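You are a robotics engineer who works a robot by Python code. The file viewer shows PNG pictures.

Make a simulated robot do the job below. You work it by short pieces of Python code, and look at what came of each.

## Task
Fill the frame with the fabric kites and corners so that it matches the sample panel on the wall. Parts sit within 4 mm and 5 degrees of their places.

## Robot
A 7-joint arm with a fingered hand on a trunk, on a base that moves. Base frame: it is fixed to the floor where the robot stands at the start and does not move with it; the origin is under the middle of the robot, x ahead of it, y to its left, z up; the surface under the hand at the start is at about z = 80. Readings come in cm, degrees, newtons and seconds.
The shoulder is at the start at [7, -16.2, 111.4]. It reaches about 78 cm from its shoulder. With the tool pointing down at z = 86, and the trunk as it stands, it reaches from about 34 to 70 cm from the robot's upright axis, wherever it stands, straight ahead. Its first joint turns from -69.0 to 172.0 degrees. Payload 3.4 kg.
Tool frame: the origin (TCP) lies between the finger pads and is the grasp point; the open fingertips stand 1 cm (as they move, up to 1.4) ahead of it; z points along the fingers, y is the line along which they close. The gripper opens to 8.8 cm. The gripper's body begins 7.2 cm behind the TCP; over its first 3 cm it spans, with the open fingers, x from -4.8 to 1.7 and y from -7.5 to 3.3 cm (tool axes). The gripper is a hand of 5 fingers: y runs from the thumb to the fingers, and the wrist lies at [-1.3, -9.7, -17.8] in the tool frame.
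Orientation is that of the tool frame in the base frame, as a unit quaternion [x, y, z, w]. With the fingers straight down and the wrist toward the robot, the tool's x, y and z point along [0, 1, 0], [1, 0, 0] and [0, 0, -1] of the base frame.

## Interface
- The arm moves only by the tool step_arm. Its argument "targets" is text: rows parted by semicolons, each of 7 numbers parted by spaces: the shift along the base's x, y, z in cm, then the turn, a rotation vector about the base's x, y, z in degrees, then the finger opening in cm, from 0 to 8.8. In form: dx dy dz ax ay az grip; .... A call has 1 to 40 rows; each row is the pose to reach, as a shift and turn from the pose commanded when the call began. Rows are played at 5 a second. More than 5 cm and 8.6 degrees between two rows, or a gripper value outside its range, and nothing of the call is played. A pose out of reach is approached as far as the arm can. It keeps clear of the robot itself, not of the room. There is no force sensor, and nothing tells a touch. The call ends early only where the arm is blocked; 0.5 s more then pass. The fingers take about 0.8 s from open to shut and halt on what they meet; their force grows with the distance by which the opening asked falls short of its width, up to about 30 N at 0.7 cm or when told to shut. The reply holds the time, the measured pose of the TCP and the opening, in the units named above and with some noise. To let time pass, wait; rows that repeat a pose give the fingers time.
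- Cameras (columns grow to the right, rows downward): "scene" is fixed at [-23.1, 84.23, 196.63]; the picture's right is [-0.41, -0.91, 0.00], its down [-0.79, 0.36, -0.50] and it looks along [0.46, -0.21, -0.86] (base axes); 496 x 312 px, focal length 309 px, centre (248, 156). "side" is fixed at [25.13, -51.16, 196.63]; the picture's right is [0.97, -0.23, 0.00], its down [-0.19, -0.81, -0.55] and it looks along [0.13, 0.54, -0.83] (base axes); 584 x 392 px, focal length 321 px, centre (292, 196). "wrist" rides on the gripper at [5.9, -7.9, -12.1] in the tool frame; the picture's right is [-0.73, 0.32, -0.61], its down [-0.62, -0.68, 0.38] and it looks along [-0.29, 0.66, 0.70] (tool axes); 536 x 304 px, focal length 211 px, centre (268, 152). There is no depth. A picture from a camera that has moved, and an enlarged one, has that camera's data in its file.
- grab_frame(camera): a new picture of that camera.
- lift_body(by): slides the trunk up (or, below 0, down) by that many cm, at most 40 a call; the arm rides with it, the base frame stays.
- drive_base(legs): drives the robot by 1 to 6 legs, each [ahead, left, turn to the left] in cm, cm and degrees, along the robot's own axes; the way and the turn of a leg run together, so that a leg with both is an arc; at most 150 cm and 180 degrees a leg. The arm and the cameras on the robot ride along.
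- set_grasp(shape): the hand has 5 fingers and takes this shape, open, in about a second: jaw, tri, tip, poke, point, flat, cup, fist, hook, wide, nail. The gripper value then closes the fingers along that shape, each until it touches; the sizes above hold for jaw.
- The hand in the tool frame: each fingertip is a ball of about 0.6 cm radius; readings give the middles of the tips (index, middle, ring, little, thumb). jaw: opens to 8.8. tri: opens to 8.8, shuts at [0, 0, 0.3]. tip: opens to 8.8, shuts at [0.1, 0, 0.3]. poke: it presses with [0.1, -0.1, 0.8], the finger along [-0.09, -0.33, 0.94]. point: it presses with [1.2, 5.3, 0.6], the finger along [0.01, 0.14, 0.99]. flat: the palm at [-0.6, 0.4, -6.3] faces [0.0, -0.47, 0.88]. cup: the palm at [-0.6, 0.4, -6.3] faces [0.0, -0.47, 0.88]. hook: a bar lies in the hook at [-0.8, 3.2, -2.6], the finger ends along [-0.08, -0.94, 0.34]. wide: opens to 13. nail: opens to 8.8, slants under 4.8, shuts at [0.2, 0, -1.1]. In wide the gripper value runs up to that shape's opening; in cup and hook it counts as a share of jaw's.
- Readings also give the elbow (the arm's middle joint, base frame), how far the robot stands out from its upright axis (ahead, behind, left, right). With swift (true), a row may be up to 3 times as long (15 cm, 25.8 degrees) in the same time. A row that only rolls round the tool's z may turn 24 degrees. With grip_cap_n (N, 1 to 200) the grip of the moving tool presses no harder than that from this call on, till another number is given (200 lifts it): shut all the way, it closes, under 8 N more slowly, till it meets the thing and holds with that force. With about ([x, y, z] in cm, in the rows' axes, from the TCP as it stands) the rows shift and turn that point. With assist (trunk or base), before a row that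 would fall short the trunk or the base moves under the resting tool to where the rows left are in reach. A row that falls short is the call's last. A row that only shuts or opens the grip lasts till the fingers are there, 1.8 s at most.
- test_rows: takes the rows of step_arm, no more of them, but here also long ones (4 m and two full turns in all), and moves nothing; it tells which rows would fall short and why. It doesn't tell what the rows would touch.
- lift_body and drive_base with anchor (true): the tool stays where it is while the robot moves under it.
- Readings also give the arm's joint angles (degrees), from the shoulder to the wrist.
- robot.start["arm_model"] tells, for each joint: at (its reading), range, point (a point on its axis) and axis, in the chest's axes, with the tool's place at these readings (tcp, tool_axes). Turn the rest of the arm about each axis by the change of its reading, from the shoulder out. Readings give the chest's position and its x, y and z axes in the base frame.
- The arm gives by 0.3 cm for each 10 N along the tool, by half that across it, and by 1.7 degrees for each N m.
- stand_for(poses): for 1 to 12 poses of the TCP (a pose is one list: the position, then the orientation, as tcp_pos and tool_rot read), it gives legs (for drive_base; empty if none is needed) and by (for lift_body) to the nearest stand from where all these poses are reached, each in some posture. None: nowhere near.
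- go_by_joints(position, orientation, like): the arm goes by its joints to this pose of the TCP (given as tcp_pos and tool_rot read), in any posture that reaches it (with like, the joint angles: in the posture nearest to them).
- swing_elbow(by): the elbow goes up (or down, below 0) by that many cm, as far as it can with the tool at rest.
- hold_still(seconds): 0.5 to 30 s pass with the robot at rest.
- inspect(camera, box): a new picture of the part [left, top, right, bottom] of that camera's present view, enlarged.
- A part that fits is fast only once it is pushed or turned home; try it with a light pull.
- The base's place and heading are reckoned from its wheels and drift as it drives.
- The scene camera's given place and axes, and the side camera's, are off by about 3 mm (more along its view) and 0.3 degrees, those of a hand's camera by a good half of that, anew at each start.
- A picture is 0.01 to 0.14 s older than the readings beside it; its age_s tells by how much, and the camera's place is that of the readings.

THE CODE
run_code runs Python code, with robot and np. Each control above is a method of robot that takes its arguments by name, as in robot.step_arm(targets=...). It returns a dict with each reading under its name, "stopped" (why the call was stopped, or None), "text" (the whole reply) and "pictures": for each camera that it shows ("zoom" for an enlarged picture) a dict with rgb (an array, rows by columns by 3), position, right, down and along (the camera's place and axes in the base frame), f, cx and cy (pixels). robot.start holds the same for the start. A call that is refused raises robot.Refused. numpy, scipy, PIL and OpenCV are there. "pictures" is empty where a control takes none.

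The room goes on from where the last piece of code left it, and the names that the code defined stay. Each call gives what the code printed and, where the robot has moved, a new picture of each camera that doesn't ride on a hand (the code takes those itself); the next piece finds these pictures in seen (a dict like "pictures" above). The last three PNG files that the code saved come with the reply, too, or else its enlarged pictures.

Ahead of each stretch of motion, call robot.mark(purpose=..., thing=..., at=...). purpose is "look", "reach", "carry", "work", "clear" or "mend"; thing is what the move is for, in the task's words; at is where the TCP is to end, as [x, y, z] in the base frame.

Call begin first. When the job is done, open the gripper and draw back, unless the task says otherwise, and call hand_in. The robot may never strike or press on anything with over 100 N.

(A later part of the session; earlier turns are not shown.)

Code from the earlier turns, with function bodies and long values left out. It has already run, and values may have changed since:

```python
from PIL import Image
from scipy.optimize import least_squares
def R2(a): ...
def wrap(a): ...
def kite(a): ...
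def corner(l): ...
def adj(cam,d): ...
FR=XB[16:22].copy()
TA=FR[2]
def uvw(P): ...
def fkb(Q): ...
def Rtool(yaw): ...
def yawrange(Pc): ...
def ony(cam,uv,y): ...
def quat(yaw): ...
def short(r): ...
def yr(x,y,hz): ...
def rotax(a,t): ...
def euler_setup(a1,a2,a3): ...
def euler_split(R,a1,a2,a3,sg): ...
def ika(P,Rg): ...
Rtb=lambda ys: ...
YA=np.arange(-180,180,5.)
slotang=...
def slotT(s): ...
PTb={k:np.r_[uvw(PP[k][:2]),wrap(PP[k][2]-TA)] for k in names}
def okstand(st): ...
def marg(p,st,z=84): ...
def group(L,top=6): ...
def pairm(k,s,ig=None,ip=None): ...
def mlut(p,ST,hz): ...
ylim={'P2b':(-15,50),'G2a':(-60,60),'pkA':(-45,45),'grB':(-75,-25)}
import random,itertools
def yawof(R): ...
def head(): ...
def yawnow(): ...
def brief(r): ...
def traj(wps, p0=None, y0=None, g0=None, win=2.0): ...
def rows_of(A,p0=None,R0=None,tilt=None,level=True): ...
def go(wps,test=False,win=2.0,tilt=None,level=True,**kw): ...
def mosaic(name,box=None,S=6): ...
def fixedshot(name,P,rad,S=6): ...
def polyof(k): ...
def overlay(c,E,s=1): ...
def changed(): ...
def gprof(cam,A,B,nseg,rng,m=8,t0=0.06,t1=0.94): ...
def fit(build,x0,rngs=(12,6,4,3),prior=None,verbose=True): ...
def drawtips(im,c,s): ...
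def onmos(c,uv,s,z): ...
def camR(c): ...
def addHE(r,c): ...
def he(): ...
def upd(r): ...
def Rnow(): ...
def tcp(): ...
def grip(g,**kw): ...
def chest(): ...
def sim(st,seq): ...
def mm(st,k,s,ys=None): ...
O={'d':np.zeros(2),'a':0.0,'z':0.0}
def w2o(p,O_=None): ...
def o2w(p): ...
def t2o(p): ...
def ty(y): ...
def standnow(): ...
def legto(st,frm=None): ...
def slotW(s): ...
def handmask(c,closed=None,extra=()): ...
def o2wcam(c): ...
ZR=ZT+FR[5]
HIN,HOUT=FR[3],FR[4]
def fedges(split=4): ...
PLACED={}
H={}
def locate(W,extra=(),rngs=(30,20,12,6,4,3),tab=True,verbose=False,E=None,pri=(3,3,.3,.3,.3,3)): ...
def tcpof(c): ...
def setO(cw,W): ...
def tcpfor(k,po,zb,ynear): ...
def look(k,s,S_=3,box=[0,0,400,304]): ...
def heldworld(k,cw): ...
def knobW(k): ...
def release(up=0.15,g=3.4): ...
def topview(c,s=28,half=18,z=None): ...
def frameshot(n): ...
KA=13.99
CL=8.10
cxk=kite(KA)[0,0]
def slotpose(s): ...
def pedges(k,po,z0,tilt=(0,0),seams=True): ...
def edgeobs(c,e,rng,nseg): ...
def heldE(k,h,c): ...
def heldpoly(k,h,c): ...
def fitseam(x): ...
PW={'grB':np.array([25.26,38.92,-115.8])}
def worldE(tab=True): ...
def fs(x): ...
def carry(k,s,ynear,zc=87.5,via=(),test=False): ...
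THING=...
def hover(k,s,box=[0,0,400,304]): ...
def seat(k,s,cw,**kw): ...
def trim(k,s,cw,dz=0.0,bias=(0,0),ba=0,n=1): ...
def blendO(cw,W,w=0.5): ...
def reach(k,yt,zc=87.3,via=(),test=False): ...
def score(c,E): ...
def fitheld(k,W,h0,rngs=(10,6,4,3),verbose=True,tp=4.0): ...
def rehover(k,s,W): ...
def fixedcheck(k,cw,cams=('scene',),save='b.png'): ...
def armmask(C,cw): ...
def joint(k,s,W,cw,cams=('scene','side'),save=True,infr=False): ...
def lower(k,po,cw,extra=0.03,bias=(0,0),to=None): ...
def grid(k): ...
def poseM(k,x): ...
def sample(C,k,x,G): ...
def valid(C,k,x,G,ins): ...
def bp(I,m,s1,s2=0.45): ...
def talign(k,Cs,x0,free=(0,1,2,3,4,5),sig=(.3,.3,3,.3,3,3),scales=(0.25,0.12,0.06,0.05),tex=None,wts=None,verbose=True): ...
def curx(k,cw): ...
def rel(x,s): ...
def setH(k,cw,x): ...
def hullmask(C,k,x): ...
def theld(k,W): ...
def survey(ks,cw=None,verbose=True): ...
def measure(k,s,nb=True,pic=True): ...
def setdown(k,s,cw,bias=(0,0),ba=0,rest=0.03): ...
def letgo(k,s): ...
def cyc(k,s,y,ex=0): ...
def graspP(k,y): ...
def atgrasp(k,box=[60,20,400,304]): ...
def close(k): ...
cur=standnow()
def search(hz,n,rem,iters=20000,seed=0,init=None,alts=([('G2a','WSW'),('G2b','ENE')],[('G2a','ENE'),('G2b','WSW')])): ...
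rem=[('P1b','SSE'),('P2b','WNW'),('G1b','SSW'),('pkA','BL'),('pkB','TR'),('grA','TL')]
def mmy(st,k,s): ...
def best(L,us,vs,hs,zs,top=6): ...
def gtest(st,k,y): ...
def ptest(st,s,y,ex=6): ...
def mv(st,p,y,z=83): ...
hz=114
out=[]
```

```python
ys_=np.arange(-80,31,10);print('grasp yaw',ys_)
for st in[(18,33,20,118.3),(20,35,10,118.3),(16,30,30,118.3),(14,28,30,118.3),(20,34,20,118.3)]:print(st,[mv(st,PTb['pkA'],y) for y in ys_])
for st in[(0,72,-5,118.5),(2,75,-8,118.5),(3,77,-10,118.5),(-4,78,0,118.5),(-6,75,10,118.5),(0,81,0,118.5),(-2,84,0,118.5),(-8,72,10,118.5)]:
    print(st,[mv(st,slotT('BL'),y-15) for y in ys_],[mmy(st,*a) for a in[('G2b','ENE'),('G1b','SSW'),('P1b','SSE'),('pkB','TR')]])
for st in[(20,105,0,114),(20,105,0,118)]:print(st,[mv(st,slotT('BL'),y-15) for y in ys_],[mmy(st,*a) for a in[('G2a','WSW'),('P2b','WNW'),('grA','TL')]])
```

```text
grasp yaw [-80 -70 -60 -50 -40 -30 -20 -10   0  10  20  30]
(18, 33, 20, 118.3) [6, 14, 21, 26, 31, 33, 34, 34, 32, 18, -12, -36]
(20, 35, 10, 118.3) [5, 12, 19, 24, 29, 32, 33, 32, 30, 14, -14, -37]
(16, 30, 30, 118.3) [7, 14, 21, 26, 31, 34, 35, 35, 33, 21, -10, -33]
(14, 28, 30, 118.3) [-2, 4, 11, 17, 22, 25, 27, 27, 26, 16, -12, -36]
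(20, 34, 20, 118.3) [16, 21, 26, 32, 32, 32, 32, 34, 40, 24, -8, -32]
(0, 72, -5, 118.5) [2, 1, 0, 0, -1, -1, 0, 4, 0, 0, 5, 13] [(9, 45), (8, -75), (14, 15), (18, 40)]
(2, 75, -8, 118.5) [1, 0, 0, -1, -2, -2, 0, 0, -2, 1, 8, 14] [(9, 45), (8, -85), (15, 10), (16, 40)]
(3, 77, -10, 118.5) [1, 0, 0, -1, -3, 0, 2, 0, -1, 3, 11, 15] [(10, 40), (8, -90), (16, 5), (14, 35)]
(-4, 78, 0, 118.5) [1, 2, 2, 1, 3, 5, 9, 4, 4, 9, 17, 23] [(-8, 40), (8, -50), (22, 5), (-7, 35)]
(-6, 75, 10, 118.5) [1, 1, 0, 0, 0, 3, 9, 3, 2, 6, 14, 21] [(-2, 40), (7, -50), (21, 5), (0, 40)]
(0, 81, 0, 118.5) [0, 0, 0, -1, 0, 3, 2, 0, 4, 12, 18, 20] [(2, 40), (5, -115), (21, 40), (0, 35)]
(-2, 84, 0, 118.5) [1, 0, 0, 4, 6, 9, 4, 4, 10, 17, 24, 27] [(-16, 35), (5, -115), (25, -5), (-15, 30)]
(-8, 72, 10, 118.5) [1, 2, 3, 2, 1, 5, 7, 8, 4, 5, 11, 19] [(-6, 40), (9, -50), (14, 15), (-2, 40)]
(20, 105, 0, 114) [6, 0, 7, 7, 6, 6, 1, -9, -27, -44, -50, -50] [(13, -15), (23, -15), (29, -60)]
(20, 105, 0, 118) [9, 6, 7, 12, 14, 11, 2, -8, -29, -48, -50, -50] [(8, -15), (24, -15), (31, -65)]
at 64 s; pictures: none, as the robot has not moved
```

```python
ST=np.array([cur[:3]]+[(u,v,h) for u in range(-12,21,2) for v in range(15,112,3) for h in range(-30,71,10) if okstand((u,v,h,0))],float)
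ylim['pkA']=(-60,45)
for hz in(115,118):
    search(hz,3,rem,15000,0,init=[(18,33,20),(0,72,0),(20,105,0)])
    search(hz,3,rem,15000,1,init=[(18,33,20),(20,105,0),(0,72,0)])
    search(hz,4,rem,15000,0,init=[(18,33,20),(-8,60,10),(0,78,0),(20,105,0)])
    search(hz,4,rem,15000,1,init=[(16,48,60),(12,26,20),(-4,72,0),(18,105,10)])
```

```text
115 3 6.5 drive 188 [[0, 72, 0], [20, 105, 0], [6, 18, 50]]
   [('pkB', 'TR', 0, 0, 27, 50), ('G2b', 'WSW', 0, 0, 25, 0), ('P1b', 'SSE', 0, 1, 22, -5), ('P2b', 'WNW', 1, 1, 24, -15), ('grA', 'TL', 1, 1, 31, -60), ('G2a', 'ENE', 1, 2, 14, -30), ('G1b', 'SSW', 2, 2, 20, 35), ('pkA', 'BL', 2, 2, 8, -10)]
115 3 6.62 drive 187 [[0, 69, 0], [20, 105, 0], [6, 18, 50]]
   [('pkB', 'TR', 0, 0, 32, 55), ('G2b', 'WSW', 0, 0, 25, 5), ('P1b', 'SSE', 0, 1, 19, 0), ('P2b', 'WNW', 1, 1, 24, -15), ('grA', 'TL', 1, 1, 31, -60), ('G2a', 'ENE', 1, 2, 14, -30), ('G1b', 'SSW', 2, 2, 20, 35), ('pkA', 'BL', 2, 2, 8, -10)]
115 4 5.09 drive 231 [[20, 105, 0], [18, 33, 0], [-8, 90, 0], [-2, 66, 0]]
   [('P2b', 'WNW', 0, 0, 24, -15), ('grA', 'TL', 0, 0, 31, -60), ('G2a', 'ENE', 0, 1, 14, -30), ('pkA', 'BL', 1, 2, 19, -15), ('P1b', 'SSE', 2, 2, 26, -5), ('G2b', 'WSW', 2, 2, 34, -35), ('G1b', 'SSW', 2, 3, 18, -35), ('pkB', 'TR', 3, 3, 27, 55)]
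115 4 5.68 drive 158 [[-6, 30, 40], [12, 30, 50], [2, 75, 0], [20, 105, 0]]
   [('G1b', 'SSW', 0, 0, 22, 5), ('pkA', 'BL', 1, 1, 10, -25), ('G2b', 'ENE', 1, 2, 23, 85), ('pkB', 'TR', 2, 2, 26, 50), ('P1b', 'SSE', 2, 3, 23, -5), ('P2b', 'WNW', 3, 3, 24, -15), ('grA', 'TL', 3, 3, 31, -60), ('G2a', 'WSW', 3, 3, 12, -15)]
118 3 6.41 drive 180 [[4, 66, 10], [20, 105, 10], [8, 21, 50]]
   [('pkB', 'TR', 0, 0, 30, 70), ('grA', 'TL', 0, 0, 28, 0), ('P1b', 'SSE', 0, 1, 20, -10), ('P2b', 'WNW', 1, 1, 17, -15), ('G2a', 'ENE', 1, 2, 17, -35), ('G1b', 'SSW', 2, 2, 18, 40), ('pkA', 'BL', 2, 2, 8, 5), ('G2b', 'WSW', 2, 2, 23, 60)]
118 3 6.29 drive 152 [[8, 21, 50], [0, 75, 10], [20, 105, 10]]
   [('G1b', 'SSW', 0, 0, 18, 40), ('pkA', 'BL', 0, 0, 8, 5), ('G2b', 'ENE', 0, 1, 20, 70), ('pkB', 'TR', 1, 1, 21, 50), ('P1b', 'SSE', 1, 2, 20, -10), ('P2b', 'WNW', 2, 2, 17, -15), ('grA', 'TL', 2, 2, 25, -70), ('G2a', 'WSW', 2, 2, 16, -50)]
118 4 5.05 drive 195 [[4, 66, 10], [20, 105, 10], [10, 24, 40], [-12, 18, 40]]
   [('pkB', 'TR', 0, 0, 30, 70), ('grA', 'TL', 0, 0, 28, 0), ('P1b', 'SSE', 0, 1, 20, -10), ('P2b', 'WNW', 1, 1, 17, -15), ('G2a', 'ENE', 1, 2, 17, -30), ('G1b', 'SSW', 2, 2, 17, 45), ('G2b', 'WSW', 2, 2, 25, 65), ('pkA', 'BL', 2, 3, 16, 5)]
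118 4 4.76 drive 164 [[-4, 39, 40], [18, 45, 50], [20, 33, 0], [20, 108, 0]]
   [('G1b', 'SSW', 0, 0, 16, 5), ('pkB', 'TR', 0, 0, 22, 50), ('G2b', 'WSW', 0, 0, 27, 40), ('G2a', 'ENE', 1, 2, 15, -25), ('pkA', 'BL', 2, 3, 17, -40), ('P1b', 'SSE', 3, 3, 17, 0), ('P2b', 'WNW', 3, 3, 23, -15), ('grA', 'TL', 3, 3, 33, -70)]
at 64 s; pictures: none, as the robot has not moved
```

```python
for st in[(-4,69,0,115),(-6,69,0,115),(-4,72,0,115),(-2,72,-10,115),(-4,72,-5,117),(-6,72,0,117),(-4,75,-5,115)]:
    M=[mmy(st,*a) for a in[('G1b','SSW'),('P1b','SSE'),('pkB','TR'),('G2b','WSW')]]
    print(st,M,[mv(st,slotT('BL'),y) for y in(-25,-15,-10,-5,0)],ptest(st,'BL',-6),sim(st,cyc('G1b','SSW',M[0][1],6)),sim(st,cyc('pkB','TR',M[2][1],-6)))
for st in[(12,26,20,115),(14,28,20,115),(16,30,20,115),(18,32,10,115),(14,28,20,118),(18,32,10,118)]:
    print(st,[mv(st,slotT('ENE'),y) for y in(65,70,75,80,85)],[mv(st,PTb['pkA'],y) for y in(0,5,10,15)],ptest(st,'ENE',75),gtest(st,'pkA',9))
for st in[(14,51,60,115),(16,48,55,115),(16,48,50,115),(18,45,50,115),(18,45,50,118),(16,48,55,118)]:
    print(st,[mv(st,PTb['G2a'],y) for y in(-45,-40,-35,-30)],gtest(st,'G2a',-38))
```

```text
(-4, 69, 0, 115) [(10, -55), (17, 25), (17, 45), (31, 0)] [5, 9, 7, 7, 8] ok ok ok
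(-6, 69, 0, 115) [(12, -40), (8, 15), (8, 45), (33, -5)] [9, 11, 10, 9, 10] ok ok ok
(-4, 72, 0, 115) [(9, -60), (20, 20), (10, 40), (31, -10)] [9, 8, 7, 8, 10] ok ok ok
(-2, 72, -10, 115) [(11, -45), (12, 30), (8, 45), (29, -5)] [10, 9, 8, 8, 10] ok ok ok
(-4, 72, -5, 117) [(11, -45), (13, 15), (3, 45), (31, -5)] [11, 6, 5, 6, 8] ok ok ok
(-6, 72, 0, 117) [(11, -45), (11, 15), (0, 40), (31, -5)] [11, 7, 6, 7, 9] ok ok (6, 'the arm is stretched', 'short by 1.2 cm and 0.0 degrees')
(-4, 75, -5, 115) [(9, -65), (20, 20), (0, 40), (31, -15)] [12, 9, 10, 11, 14] ok ok (6, 'the arm is stretched', 'short by 1.4 cm and 0.0 degrees')
(12, 26, 20, 115) [15, 16, 18, 19, 13] [14, 13, 7, -5] ok ok
(14, 28, 20, 115) [9, 11, 13, 14, 16] [23, 22, 14, 1] ok ok
(16, 30, 20, 115) [5, 6, 8, 9, 11] [31, 30, 19, 5] ok ok
(18, 32, 10, 115) [5, 7, 9, 10, 12] [29, 28, 16, 2] ok ok
(14, 28, 20, 118) [13, 15, 16, 18, 17] [18, 17, 10, -3] ok ok
(18, 32, 10, 118) [9, 11, 12, 14, 16] [24, 23, 14, 0] ok ok
(14, 51, 60, 115) [14, 17, 21, 24] ok
(16, 48, 55, 115) [10, 14, 17, 21] ok
(16, 48, 50, 115) [5, 8, 12, 16] ok
(18, 45, 50, 115) [4, 8, 12, 15] ok
(18, 45, 50, 118) [0, 4, 7, 11] ok
(16, 48, 55, 118) [6, 10, 13, 17] ok
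at 64 s; pictures: scene, side
```

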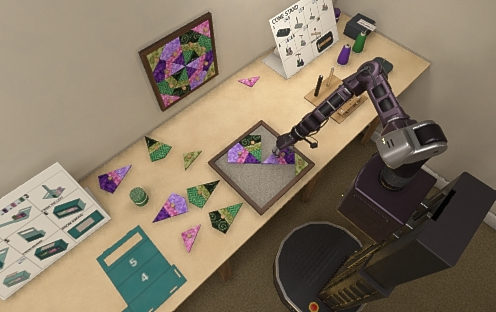

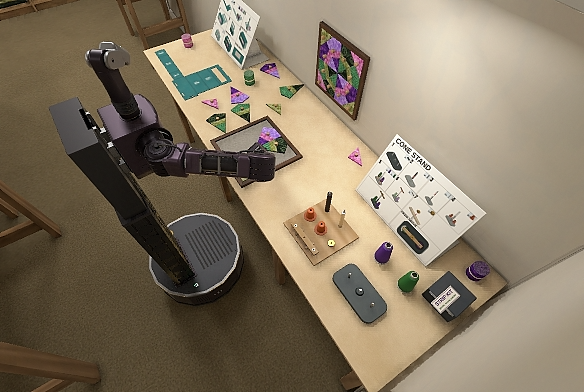

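```python
def brel(x,y,z):
    cp,ch=chest();return np.r_[cp[:2]+R2(ch)@[x,y],z]
def drive(st,via=()):
    legs=[];f=standnow()
    for s in list(via)+[st]:legs.append(legto(s,f));f=np.array(s,float)
    r=upd(robot.drive_base(legs=legs));brief(r);print('stand (odometry)',standnow().round(1));return r
def relocate(k=None,pic=True):
    W=mosaic('wrist',None,2);ex=[]
    if k:theld(k,W);ex=[heldpoly(k,H[k],W)]
    best=None;c=o2wcam(handmask(W,extra=ex));E=worldE()
    for dx,dy in((0,0),(1,0),(-1,0),(0,1),(0,-1)):
        x0=np.array([dx,dy,0,0,0,0.]);d=fit(lambda x:[(adj(c,x),E)],x0,rngs=(25,15,8,4,3),prior=lambda x:x/np.array((3,3,.2,.2,.2,3)),verbose=False);s=score(adj(c,d),E)
        if best is None or s>best[0]:best=(s,d)
    cw=adj(c,best[1]);print('d',best[1].round(2),'score',round(best[0]));setO(cw,W);print('stand',standnow().round(1))
    if pic:Image.fromarray(overlay(cw,E,1.3)).save('a.png')
    return W,cw
O['z']=0.0
robot.mark(purpose='reach',thing='green zigzag kite',at=np.r_[knobW('G2a'),82.1].round(1).tolist())
p=tcp();y0=yawnow();h=chest()[1]
r=go([(p+[0,0,2.6],y0,3.4,1.5),(p+[0.8,-0.8,5],y0-6,3.6,3),(brel(50,-22,91),h-25,3.6,4)],win=1.6)
r=drive((14,50,58))
W,cw=relocate()
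```

```text
t 67.5 stop None tcp [43.39, 33.53, 90.82] yaw -3.56 grip 3.63 q [90.8, 54.0, -112.6, 115.5, -138.1, 73.1, -79.2] elbow [28.43, 9.06, 118.29] base [-11.14, 36.21, 21.3] chest z 118.81
   joints allow a turn about the tool's z of [80.0, -50.0]
leg [18.6  5. ] 56.3 min dist to table legs 34.7 max u 14.0
t 70.5 stop None tcp [28.46, 97.24, 90.96] yaw 53.64 grip 3.63 q [90.9, 54.2, -112.6, 115.6, -138.1, 73.1, -79.4] elbow [41.0, 71.4, 117.98] base [-3.08, 52.84, 78.4] chest z 118.8
stand (odometry) [ 14.2  49.9  58.8 118.8]
d [ 0.14 -0.46  0.05  0.09  0.   -0.99] score 402
O [0.55 1.53] 1.32 dz -0.06
stand [ 13.6  50.1  57.8 118.8]
at 70 s; pictures: scene, side, a.png
```

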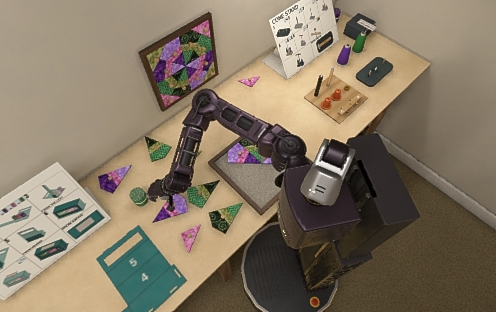

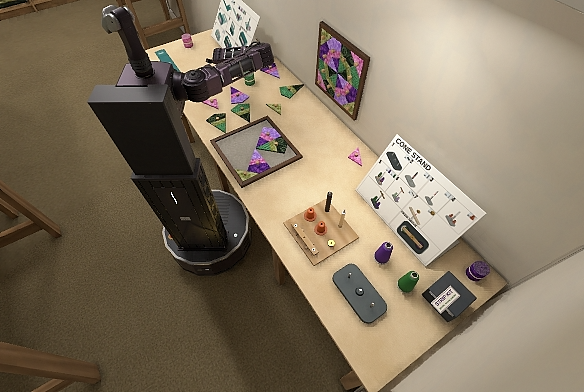

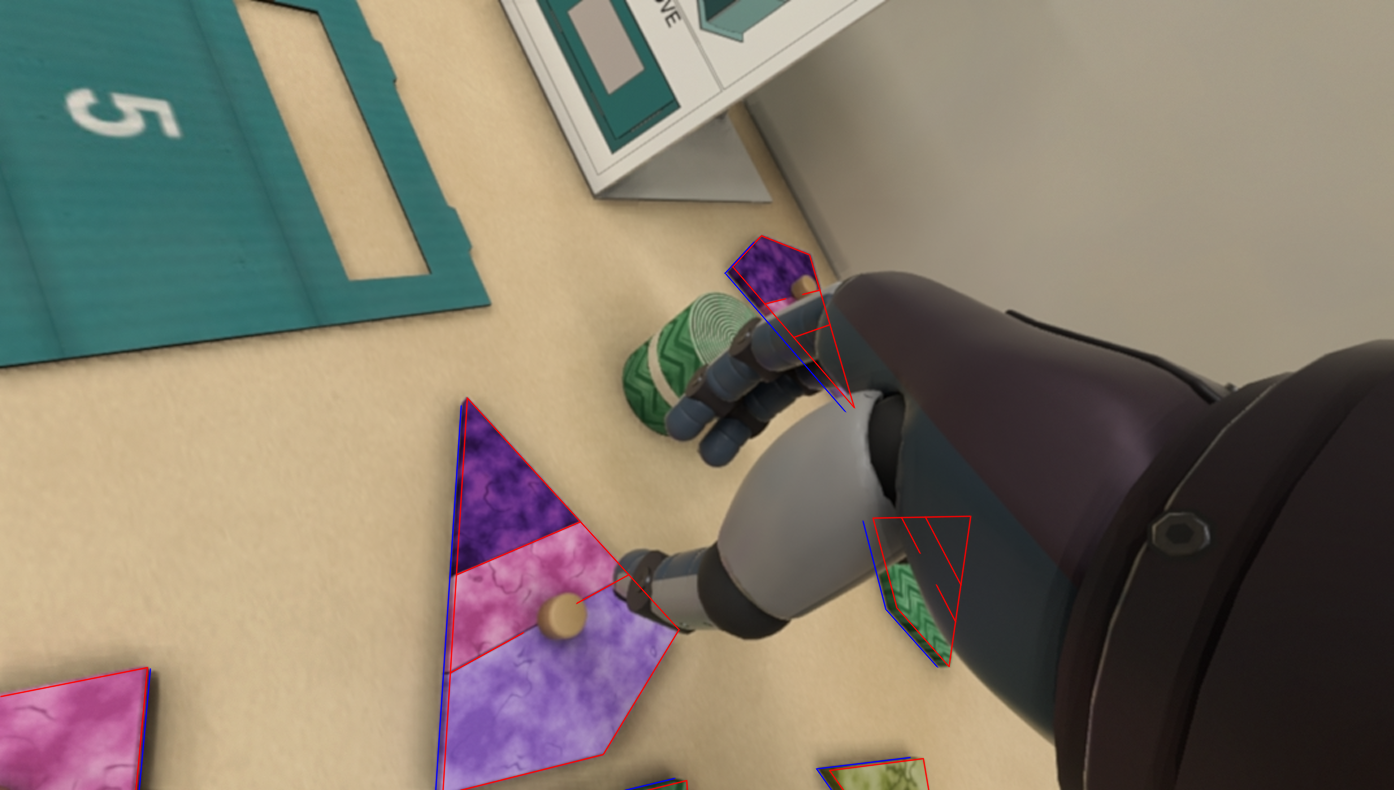

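```python
def reach2(k,yt,via=(),test=False,zc=87.3):
    y=ty(yt);P=graspP(k,y);p=tcp();d=P[:2]-p[:2];L=np.linalg.norm(d);f=min(0.25,4/L)
    robot.mark(purpose='reach',thing=THING[k[:2]],at=P.round(1).tolist())
    return go(list(via)+[(np.r_[P[:2]-d*f*.6,zc],y,3.6,4.0),(P+[0,0,2.6],y,3.6,2.5),(P,y,3.6,1.3)],win=1.6,test=test)
O['z']=-0.03
r=reach2('G2a',-36)
W,x=atgrasp('G2a')
```

```text
t 74.2 stop None tcp [57.17, 94.08, 82.03] yaw -15.37 grip 3.63 q [74.9, 45.3, -112.0, 42.6, -113.3, 66.0, -72.2] elbow [37.8, 74.17, 111.98] base [-3.08, 52.84, 78.4] chest z 119.41
   joints allow a turn about the tool's z of [10.0, -70.0]
  tex G2a [(9487, 0.98)] sd [0.004 0.004 0.029 0.007 0.101 0.06 ]
part [57.65 94.03 20.56 80.06 -0.26 -0.1 ] minus expected [-0.15 -0.25 -0.17 -0.01 -0.26 -0.1 ] knob in hand frame [ 0.25 -0.25] z -2.05
at 74 s; pictures: scene, side, a.png
```

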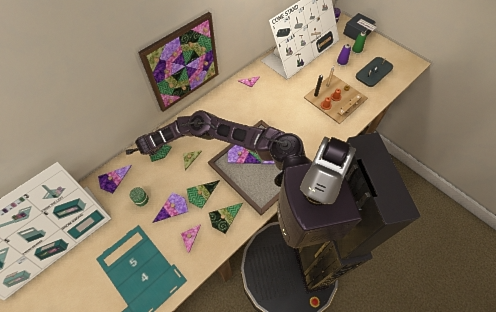

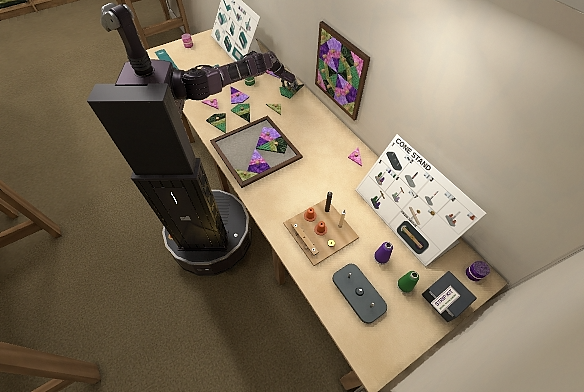

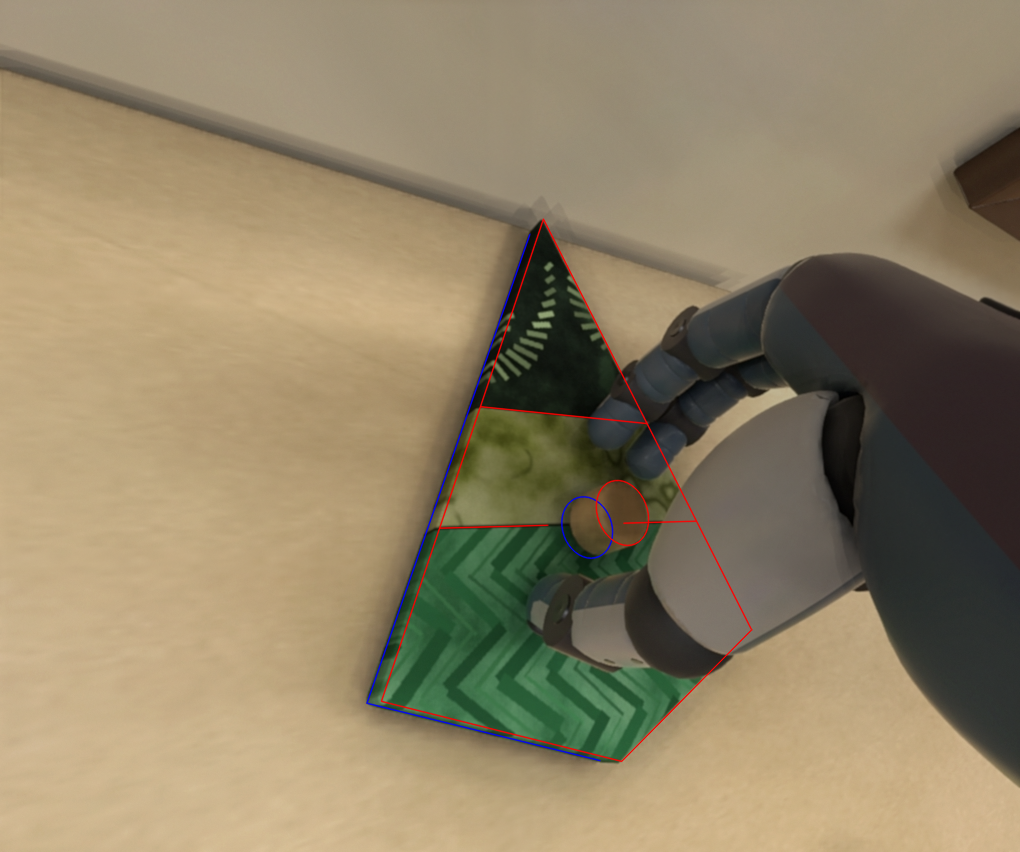

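```python
KH=np.array([0.13,0.07])
W=close('G2a')
B2=(13.5,29,20)
def prepose(k,s,st,z):
    sp=slotpose(s);yt=sp[2]-TA-H[k][2];pb=R2(-st[2])@(uvw(sp[:2])-np.array(st[:2]));return brel(pb[0],pb[1],z),chest()[1]+wrap(yt-st[2])
P,y=prepose('G2a','ENE',B2,89.5);p=tcp();y0=yawnow();ub=np.r_[R2(ty(0))@[1,0],0];print(P,y,y0)
robot.mark(purpose='carry',thing='green zigzag kite',at=np.r_[slotpose('ENE')[:2],82.9].round(1).tolist())
wp=[(p+[0,0,2.6]-0.6*ub,y0,0,1.4),(p+[0,0,7]-5*ub,y0+5,0,3),(P,y,0,4)]
A=go(wp,win=1.8,test=True)
print(np.array([np.r_[uvw(o2w(a)),a[2],a[3]-ty(0)] for a in A]).round(1))
```

```text
t 76.1 stop None tcp [57.21, 93.84, 82.14] yaw -15.37 grip 0.99 q [75.1, 46.2, -112.1, 44.1, -113.7, 66.1, -71.5] elbow [38.37, 73.49, 112.5] base [-3.08, 52.84, 78.4] chest z 119.41
   joints allow a turn about the tool's z of [10.0, -70.0]
[[0.71, 1.02, 0.26], [-0.77, 0.87, 0.3], [-2.07, -0.62, -4.82], [-3.15, -0.74, -5.35], [0.02, -1.27, 0.21]]
held [ 0.47  0.31 35.35 -2.06  0.2   0.07] (12143, 0.98)
[15.15299559 86.40452689 89.5       ] 135.6712357354669 -15.50192701070904
24 rows: every row is in reach
[[ 84.6  67.5  82.4 -36.2]
 [ 84.4  67.5  83.5 -36.2]
 [ 83.4  67.5  85.2 -35.4]
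 [ 81.6  67.5  87.2 -33.3]
 [ 79.5  67.6  88.7 -29.2]
 [ 77.4  67.9  89.1 -22.1]
 [ 75.4  68.4  89.1 -14.1]
 [ 73.4  68.8  89.1  -6.1]
 [ 71.4  69.2  89.1   1.9]
 [ 69.3  69.7  89.2   9.9]
 [ 67.3  70.1  89.2  17.9]
 [ 65.3  70.5  89.2  26. ]
 [ 63.3  71.   89.2  34. ]
 [ 61.2  71.4  89.3  42. ]
 [ 59.2  71.8  89.3  50. ]
 [ 57.2  72.3  89.3  58. ]
 [ 55.1  72.7  89.3  66. ]
 [ 53.1  73.1  89.4  74.1]
 [ 51.1  73.6  89.4  82.1]
 [ 49.1  74.   89.4  90.1]
 [ 47.   74.4  89.4  98.1]
 [ 45.   74.9  89.5 106.1]
 [ 43.4  75.2  89.5 112.6]
 [ 42.8  75.3  89.5 115. ]]
at 76 s; pictures: scene, side, 975_zoom.png, 976_zoom.png, 977_zoom.png
```

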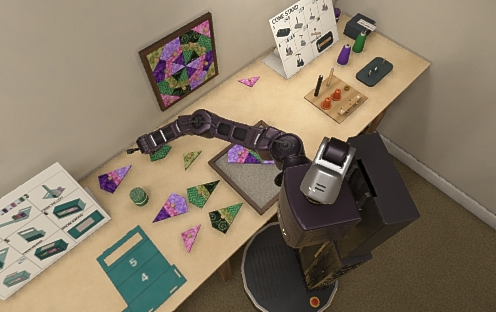

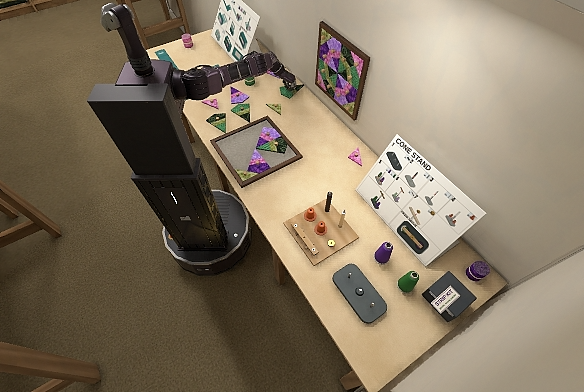

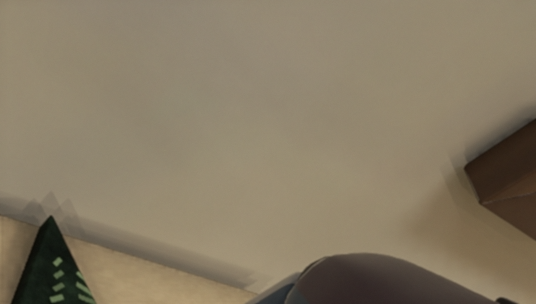

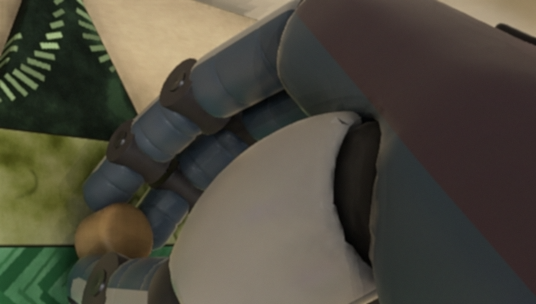

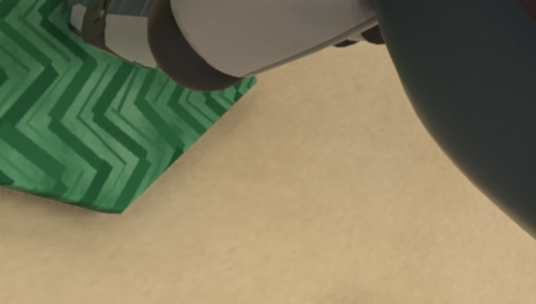

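```python
r=go(wp,win=1.8)
assert r['grip_width']>0.4 and not r['stopped']
r=drive(B2)
W,cw=relocate('G2a')
print(rel(curx('G2a',cw),'ENE'))
```

```text
t 81.4 stop None tcp [15.15, 86.31, 89.59] yaw 135.90 grip 0.87 q [97.1, 60.8, -127.8, 133.0, -131.5, 31.0, -146.7] elbow [42.87, 67.87, 119.38] base [-3.08, 52.84, 78.4] chest z 118.94
   joints allow a turn about the tool's z of [50.0, -10.0]
leg [-13.7 -16.6] -37.8 min dist to table legs 34.5 max u 15.4
t 83.4 stop None tcp [39.1, 47.21, 89.67] yaw 97.80 grip 0.87 q [97.1, 60.7, -127.7, 133.0, -131.5, 31.1, -146.5] elbow [49.1, 15.7, 119.3] base [3.33, 32.27, 40.1] chest z 119.06
stand (odometry) [ 12.9  28.2  19.7 119.1]
held [ 0.49  0.31 33.43 -2.07 -0.42  0.71] (12156, 0.98)
d [ 0.3   0.32 -0.05  0.01  0.13  0.35] score 1632
O [0.38 1.22] 0.96 dz 0.03
stand [ 13.2  28.3  20.  119.1]
(u,v) [-0.47  0.09] ang -1.67 over floor 6.76 tilt [-0.36 -0.17]
at 83 s; pictures: scene, side, a.png
```

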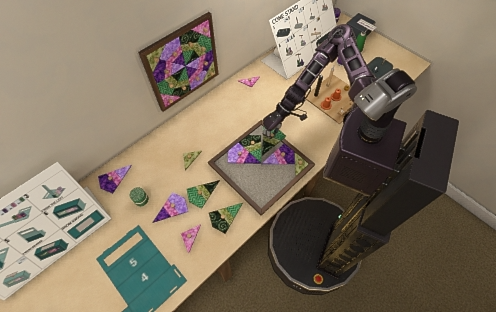

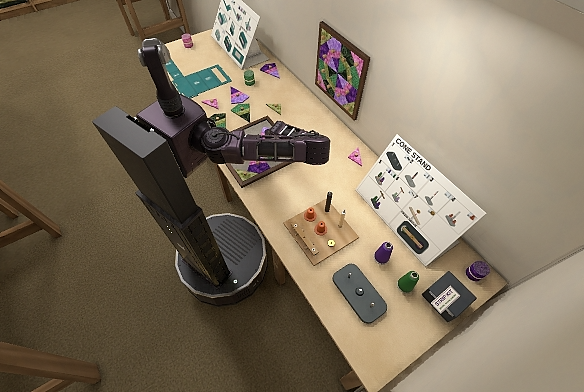

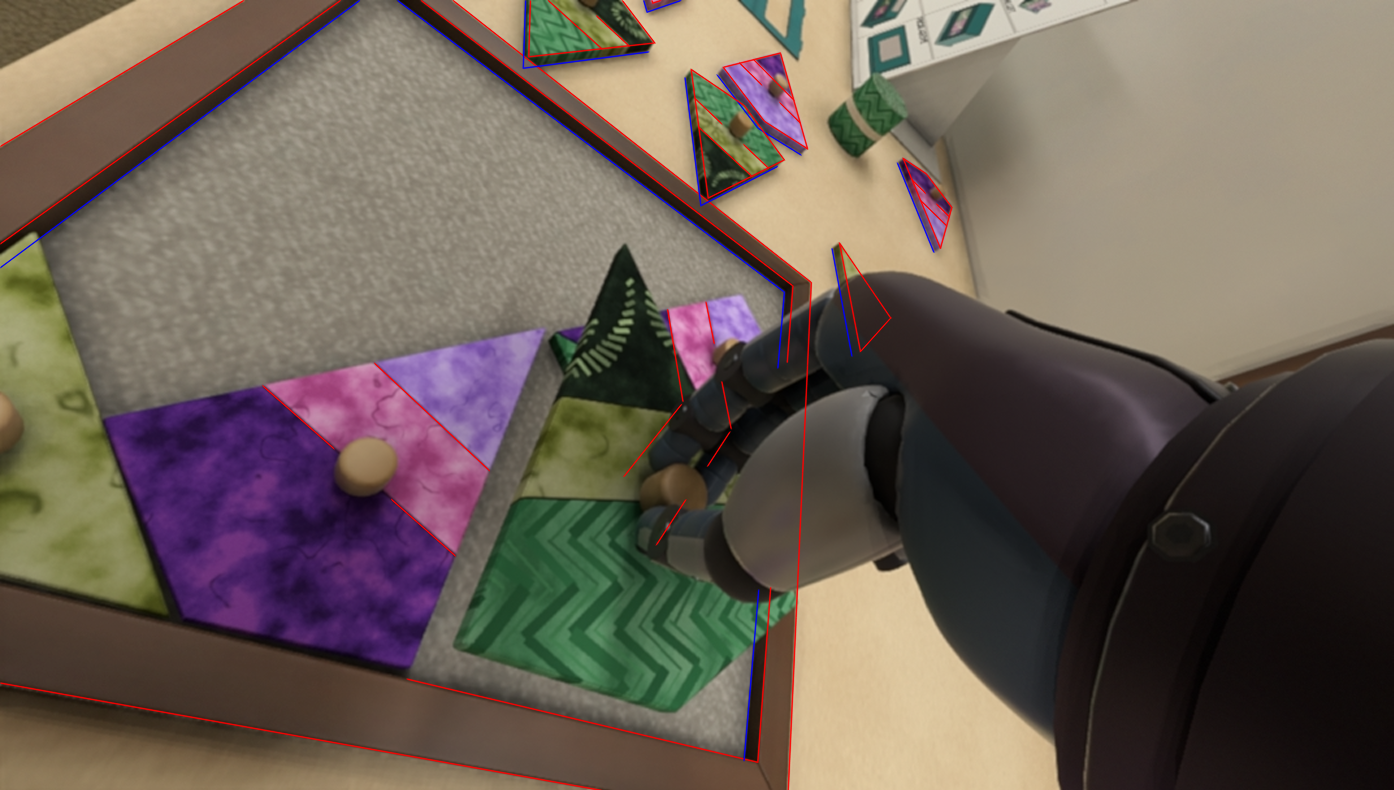

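```python
nominal=slotpose
def slotpoly(s):return kite(KA) if len(s)==3 else corner(CL)
def vdist(Pa,Pb):
    best=None
    for P,Q in((Pa,Pb),(Pb,Pa)):
        for i in range(len(P)):
            a,b=P[i],P[(i+1)%len(P)];d=(b-a)/np.linalg.norm(b-a);v=(Q-a)@np.array([d[1],-d[0]])
            if best is None or v.min()>best:best=v.min()
    return best
ring=['NNE','ENE','ESE','SSE','SSW','WSW','WNW','NNW']
ADJ=[(ring[i],ring[(i+1)%8]) for i in range(8)]+[('TR','NNE'),('TR','ENE'),('BR','ESE'),('BR','SSE'),('BL','SSW'),('BL','WSW'),('TL','WNW'),('TL','NNW')]
HW=14.33
def polyat(s,po):return slotpoly(s)@R2(po[2]).T+po[:2]
PAIR={}
for a,b in ADJ:   # facing edge of b, and its two ends against a's facing edge
    Pa,Pb=polyat(a,nominal(a)),polyat(b,nominal(b));bb=None
    for i in range(len(Pa)):
        d=Pa[(i+1)%len(Pa)]-Pa[i];d/=np.linalg.norm(d);v=(Pb-Pa[i])@np.array([d[1],-d[0]])
        if bb is None or v.min()>bb[0]:bb=(v.min(),i,np.argsort(v)[:2])
    PAIR[a,b]=bb[1:]
def gaps(poses):
    out={}
    for (a,b),(i,js) in PAIR.items():
        if a in poses and b in poses:
            Pa,Pb=polyat(a,poses[a]),polyat(b,poses[b]);d=Pa[(i+1)%len(Pa)]-Pa[i];d/=np.linalg.norm(d);out[a,b]=(Pb[js]-Pa[i])@np.array([d[1],-d[0]])
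    for s in poses:
        Q=(polyat(s,poses[s])-FR[:2])@R2(TA);Qn=np.abs((polyat(s,nominal(s))-FR[:2])@R2(TA));out[s,'rim']=(HW-np.abs(Q))[Qn>14]
    return out
TGT={}
def replan(now=None):
    fixed={PLACED[k]:PW[k] for k in PW};free=[s for s in slotang if s not in fixed]
    def poses(x):return {**fixed,**{s:nominal(s)+x[3*i:3*i+3] for i,s in enumerate(free)}}
    def res(x):
        g=gaps(poses(x));return np.r_[np.concatenate([np.exp(-v/0.12)*(1.5 if now in ab else 1) for ab,v in g.items()]),x*np.tile([.5,.5,.05],len(free))]
    x=least_squares(res,np.zeros(3*len(free))).x;P=poses(x)
    for s in free:TGT[s]=P[s]
    if now:print('target',now,(R2(-TA)@(P[now]-nominal(now))[:2]).round(2),round((P[now]-nominal(now))[2],2),{ab:v.round(2).tolist() for ab,v in gaps(P).items() if now in ab})
def slotpose(s):return TGT.get(s,nominal(s)) if 'nominal' in globals() else None
import types
def _nom(s):
    a=slotang[s];r=-(0.22+cxk) if len(s)==3 else (HIN-0.14)*np.sqrt(2)-corner(CL)[0,0]
    return np.r_[FR[:2]+r*np.array([np.cos(np.radians(a+TA)),np.sin(np.radians(a+TA))]),a+TA]
nominal=_nom
def slotpose(s):return TGT[s] if s in TGT else nominal(s)
def showgaps(k,s,cw):
    P={PLACED[j]:PW[j] for j in PW if j!=k};P[s]=curx(k,cw)[:3];print('gaps',{ab:v.round(2).tolist() for ab,v in gaps(P).items() if s in ab})
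Fs=survey(list(PW),cw);replan('ENE')
def tohover(k,s,h=0.3):
    P,y=tcpfor(k,slotpose(s),ZR+h,yawnow());return go([(P+[0,0,2.0],y,0,2.2),(P,y,0,1.2)],win=1.5)
r=tohover('G2a','ENE')
W,cw=measure('G2a','ENE');showgaps('G2a','ENE',cw)
```

```text
grB BR (u,v) [-0.02  0.04] ang -0.45 over floor 0.04 tilt [0.08 0.02] [(5855, 0.98), (6202, 0.96)]
  P1a NNW (u,v) [-0.    0.07] ang 0.37 over floor 0.01 tilt [ 0.08 -0.02] [(18440, 0.99), None]
  G1a NNE (u,v) [-0.03  0.01] ang 0.04 over floor -0.00 tilt [ 0.03 -0.01] [(18096, 0.99), None]
  P2a ESE (u,v) [-0.06  0.05] ang 1.19 over floor 0.05 tilt [0.06 0.04] [(18084, 0.99), (3016, 0.99)]
target ENE [-0.05  0.06] 0.46 {('NNE', 'ENE'): [0.22, 0.11], ('ENE', 'ESE'): [0.11, 0.29], ('TR', 'ENE'): [0.2, 0.24], ('ENE', 'rim'): [0.17, 0.21]}
t 85.2 stop None tcp [39.73, 47.42, 83.92] yaw 99.76 grip 0.84 q [86.0, 57.7, -126.4, 124.7, -139.6, 25.6, -146.9] elbow [49.76, 17.48, 116.02] base [3.33, 32.27, 40.1] chest z 119.02
   joints allow a turn about the tool's z of [40.0, -10.0]
held [ 0.49  0.32 36.94 -2.08 -0.19 -0.08] (12086, 0.98)
edges: d [-0.01  0.1   0.1  -0.12  0.09  0.  ] (u,v) [0.15 0.15] ang 3.42 over floor 0.93 tilt [-0.08 -0.06]
    P1a NNW (u,v) [0.   0.06] ang 0.37 over  wrist offset [ 0.05 -0.1   0.15 -0.01 -0.07  0.06] (9418, 0.94)
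    G1a NNE (u,v) [-0.02  0.02] ang 0.05 ove 
    P2a ESE (u,v) [-0.06  0.05] ang 1.18 ove wrist offset [ 0.06 -0.03  0.05 -0.04  0.02 -0.02] (18507, 0.97)
neighbours: (u,v) [0.19 0.09] ang 3.42 over floor 0.90 tilt [-0.08 -0.06]
FINAL (u,v) [0.2  0.08] ang 3.45 over floor 0.91 tilt [-0.08 -0.06] [(10556, 0.96), None]
gaps {('NNE', 'ENE'): [0.55, -0.39], ('ENE', 'ESE'): [0.62, -0.04], ('ENE', 'rim'): [0.05, 0.44]}
at 85 s; pictures: scene, side, a.png
```

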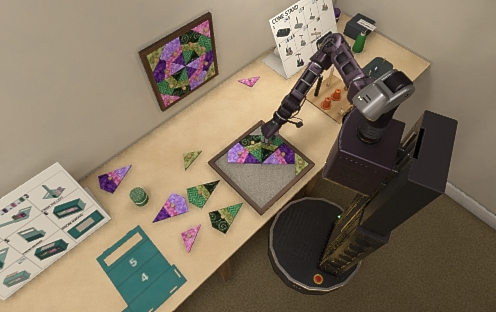

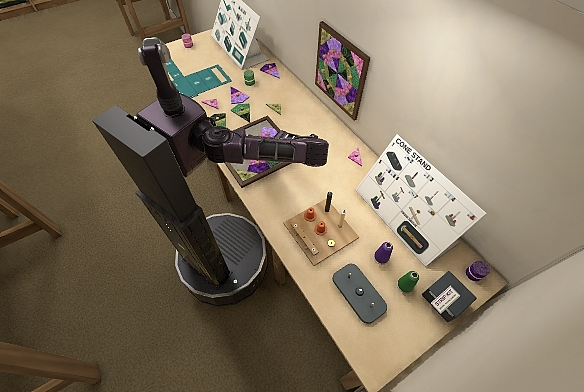

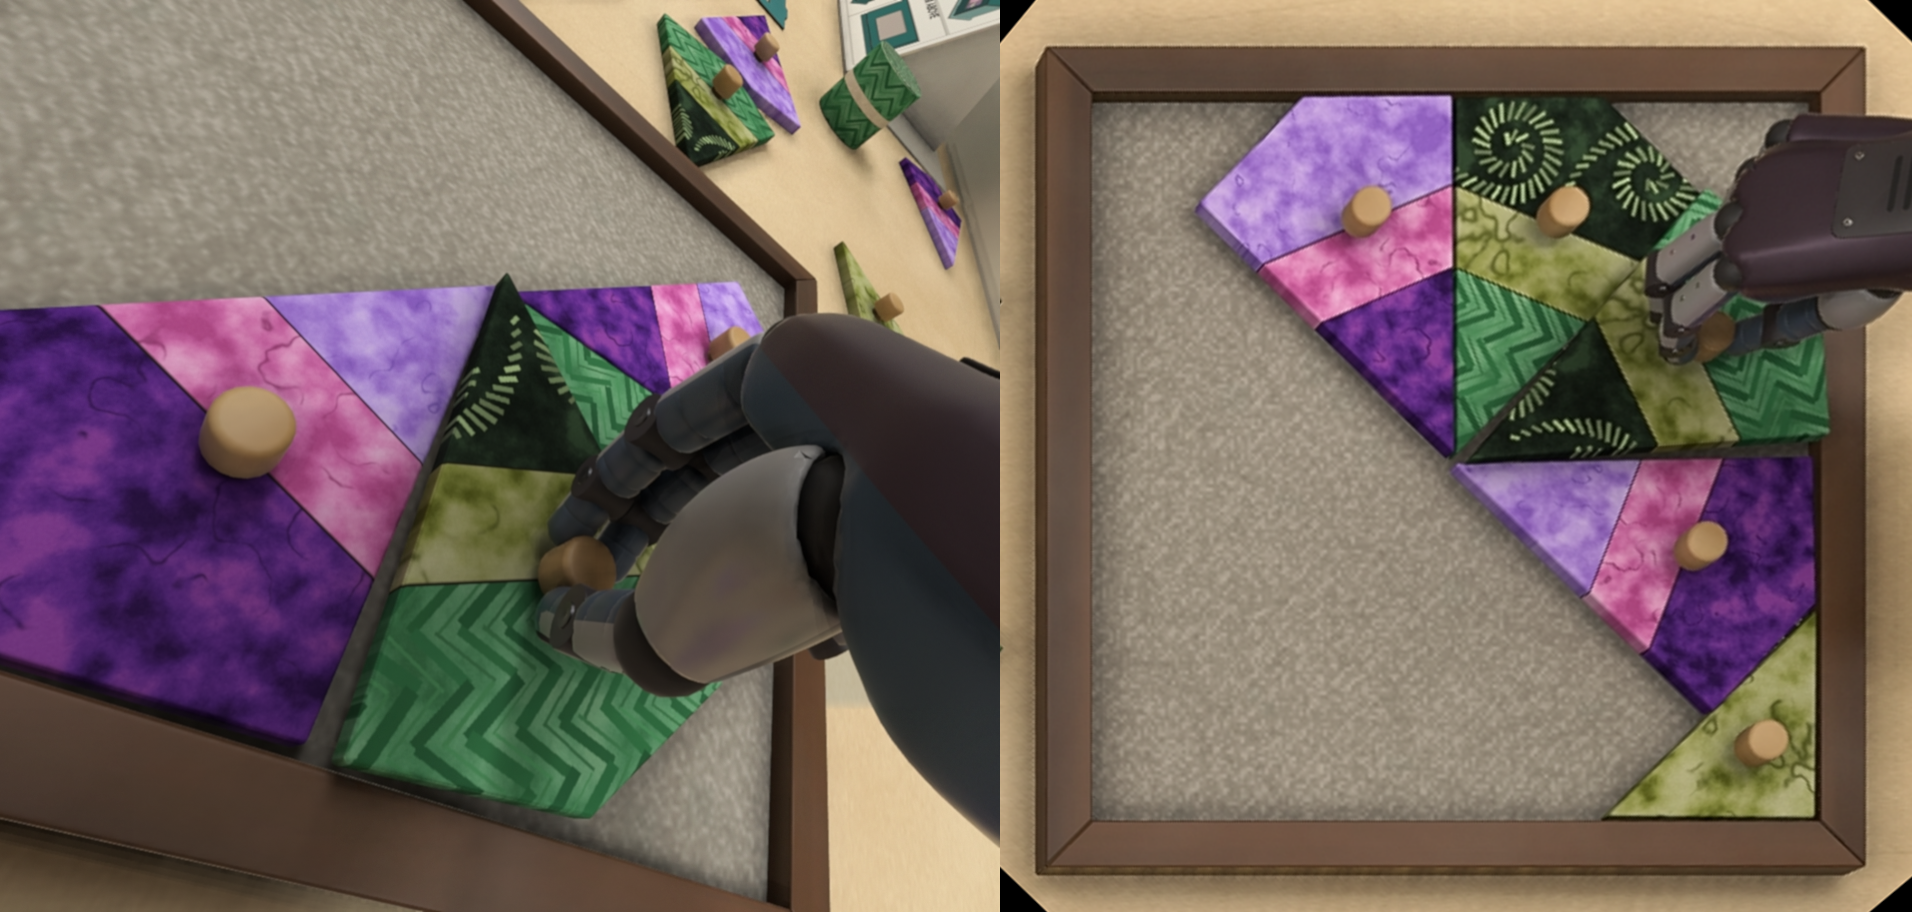

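```python
trim('G2a','ENE',cw,dz=0.08,n=2)
W,cw=measure('G2a','ENE');showgaps('G2a','ENE',cw)
```

```text
t 86.0 stop None tcp [39.54, 47.29, 83.94] yaw 96.54 grip 0.8 q [82.8, 59.2, -123.0, 126.3, -143.4, 28.7, -142.3] elbow [49.35, 16.82, 115.03] base [3.32, 32.28, 40.1] chest z 119.02
   joints allow a turn about the tool's z of [30.0, -20.0]
asked [-0.18 -0.17] -3.45 moved [-0.08 -0.2   0.08] -3.27
held [ 0.49  0.31 35.81 -2.12 -0.14  2.68] (12133, 0.98)
edges: d [-0.11  0.12  0.06 -0.15  0.09 -0.08] (u,v) [-0.04  0.04] ang -1.03 over floor 0.93 tilt [-2.71 -0.19]
    P1a NNW (u,v) [-0.01  0.07] ang 0.37 ove wrist offset [ 0.03 -0.08  0.18 -0.03 -0.05  0.03] (10032, 0.94)
    G1a NNE (u,v) [-0.02  0.01] ang 0.02 ove 
    P2a ESE (u,v) [-0.05  0.04] ang 1.18 ove wrist offset [ 0.06 -0.04  0.07 -0.06  0.02  0.01] (18491, 0.97)
neighbours: (u,v) [ 0.   -0.02] ang -1.03 over floor 0.88 tilt [-2.71 -0.19]
FINAL (u,v) [ 0.02 -0.03] ang -1.01 over floor 0.89 tilt [-2.71 -0.19] [(10527, 0.96), None]
gaps {('NNE', 'ENE'): [0.07, 0.21], ('ENE', 'ESE'): [0.03, 0.45], ('ENE', 'rim'): [0.2, 0.15]}
at 86 s; pictures: scene, side, a.png
```

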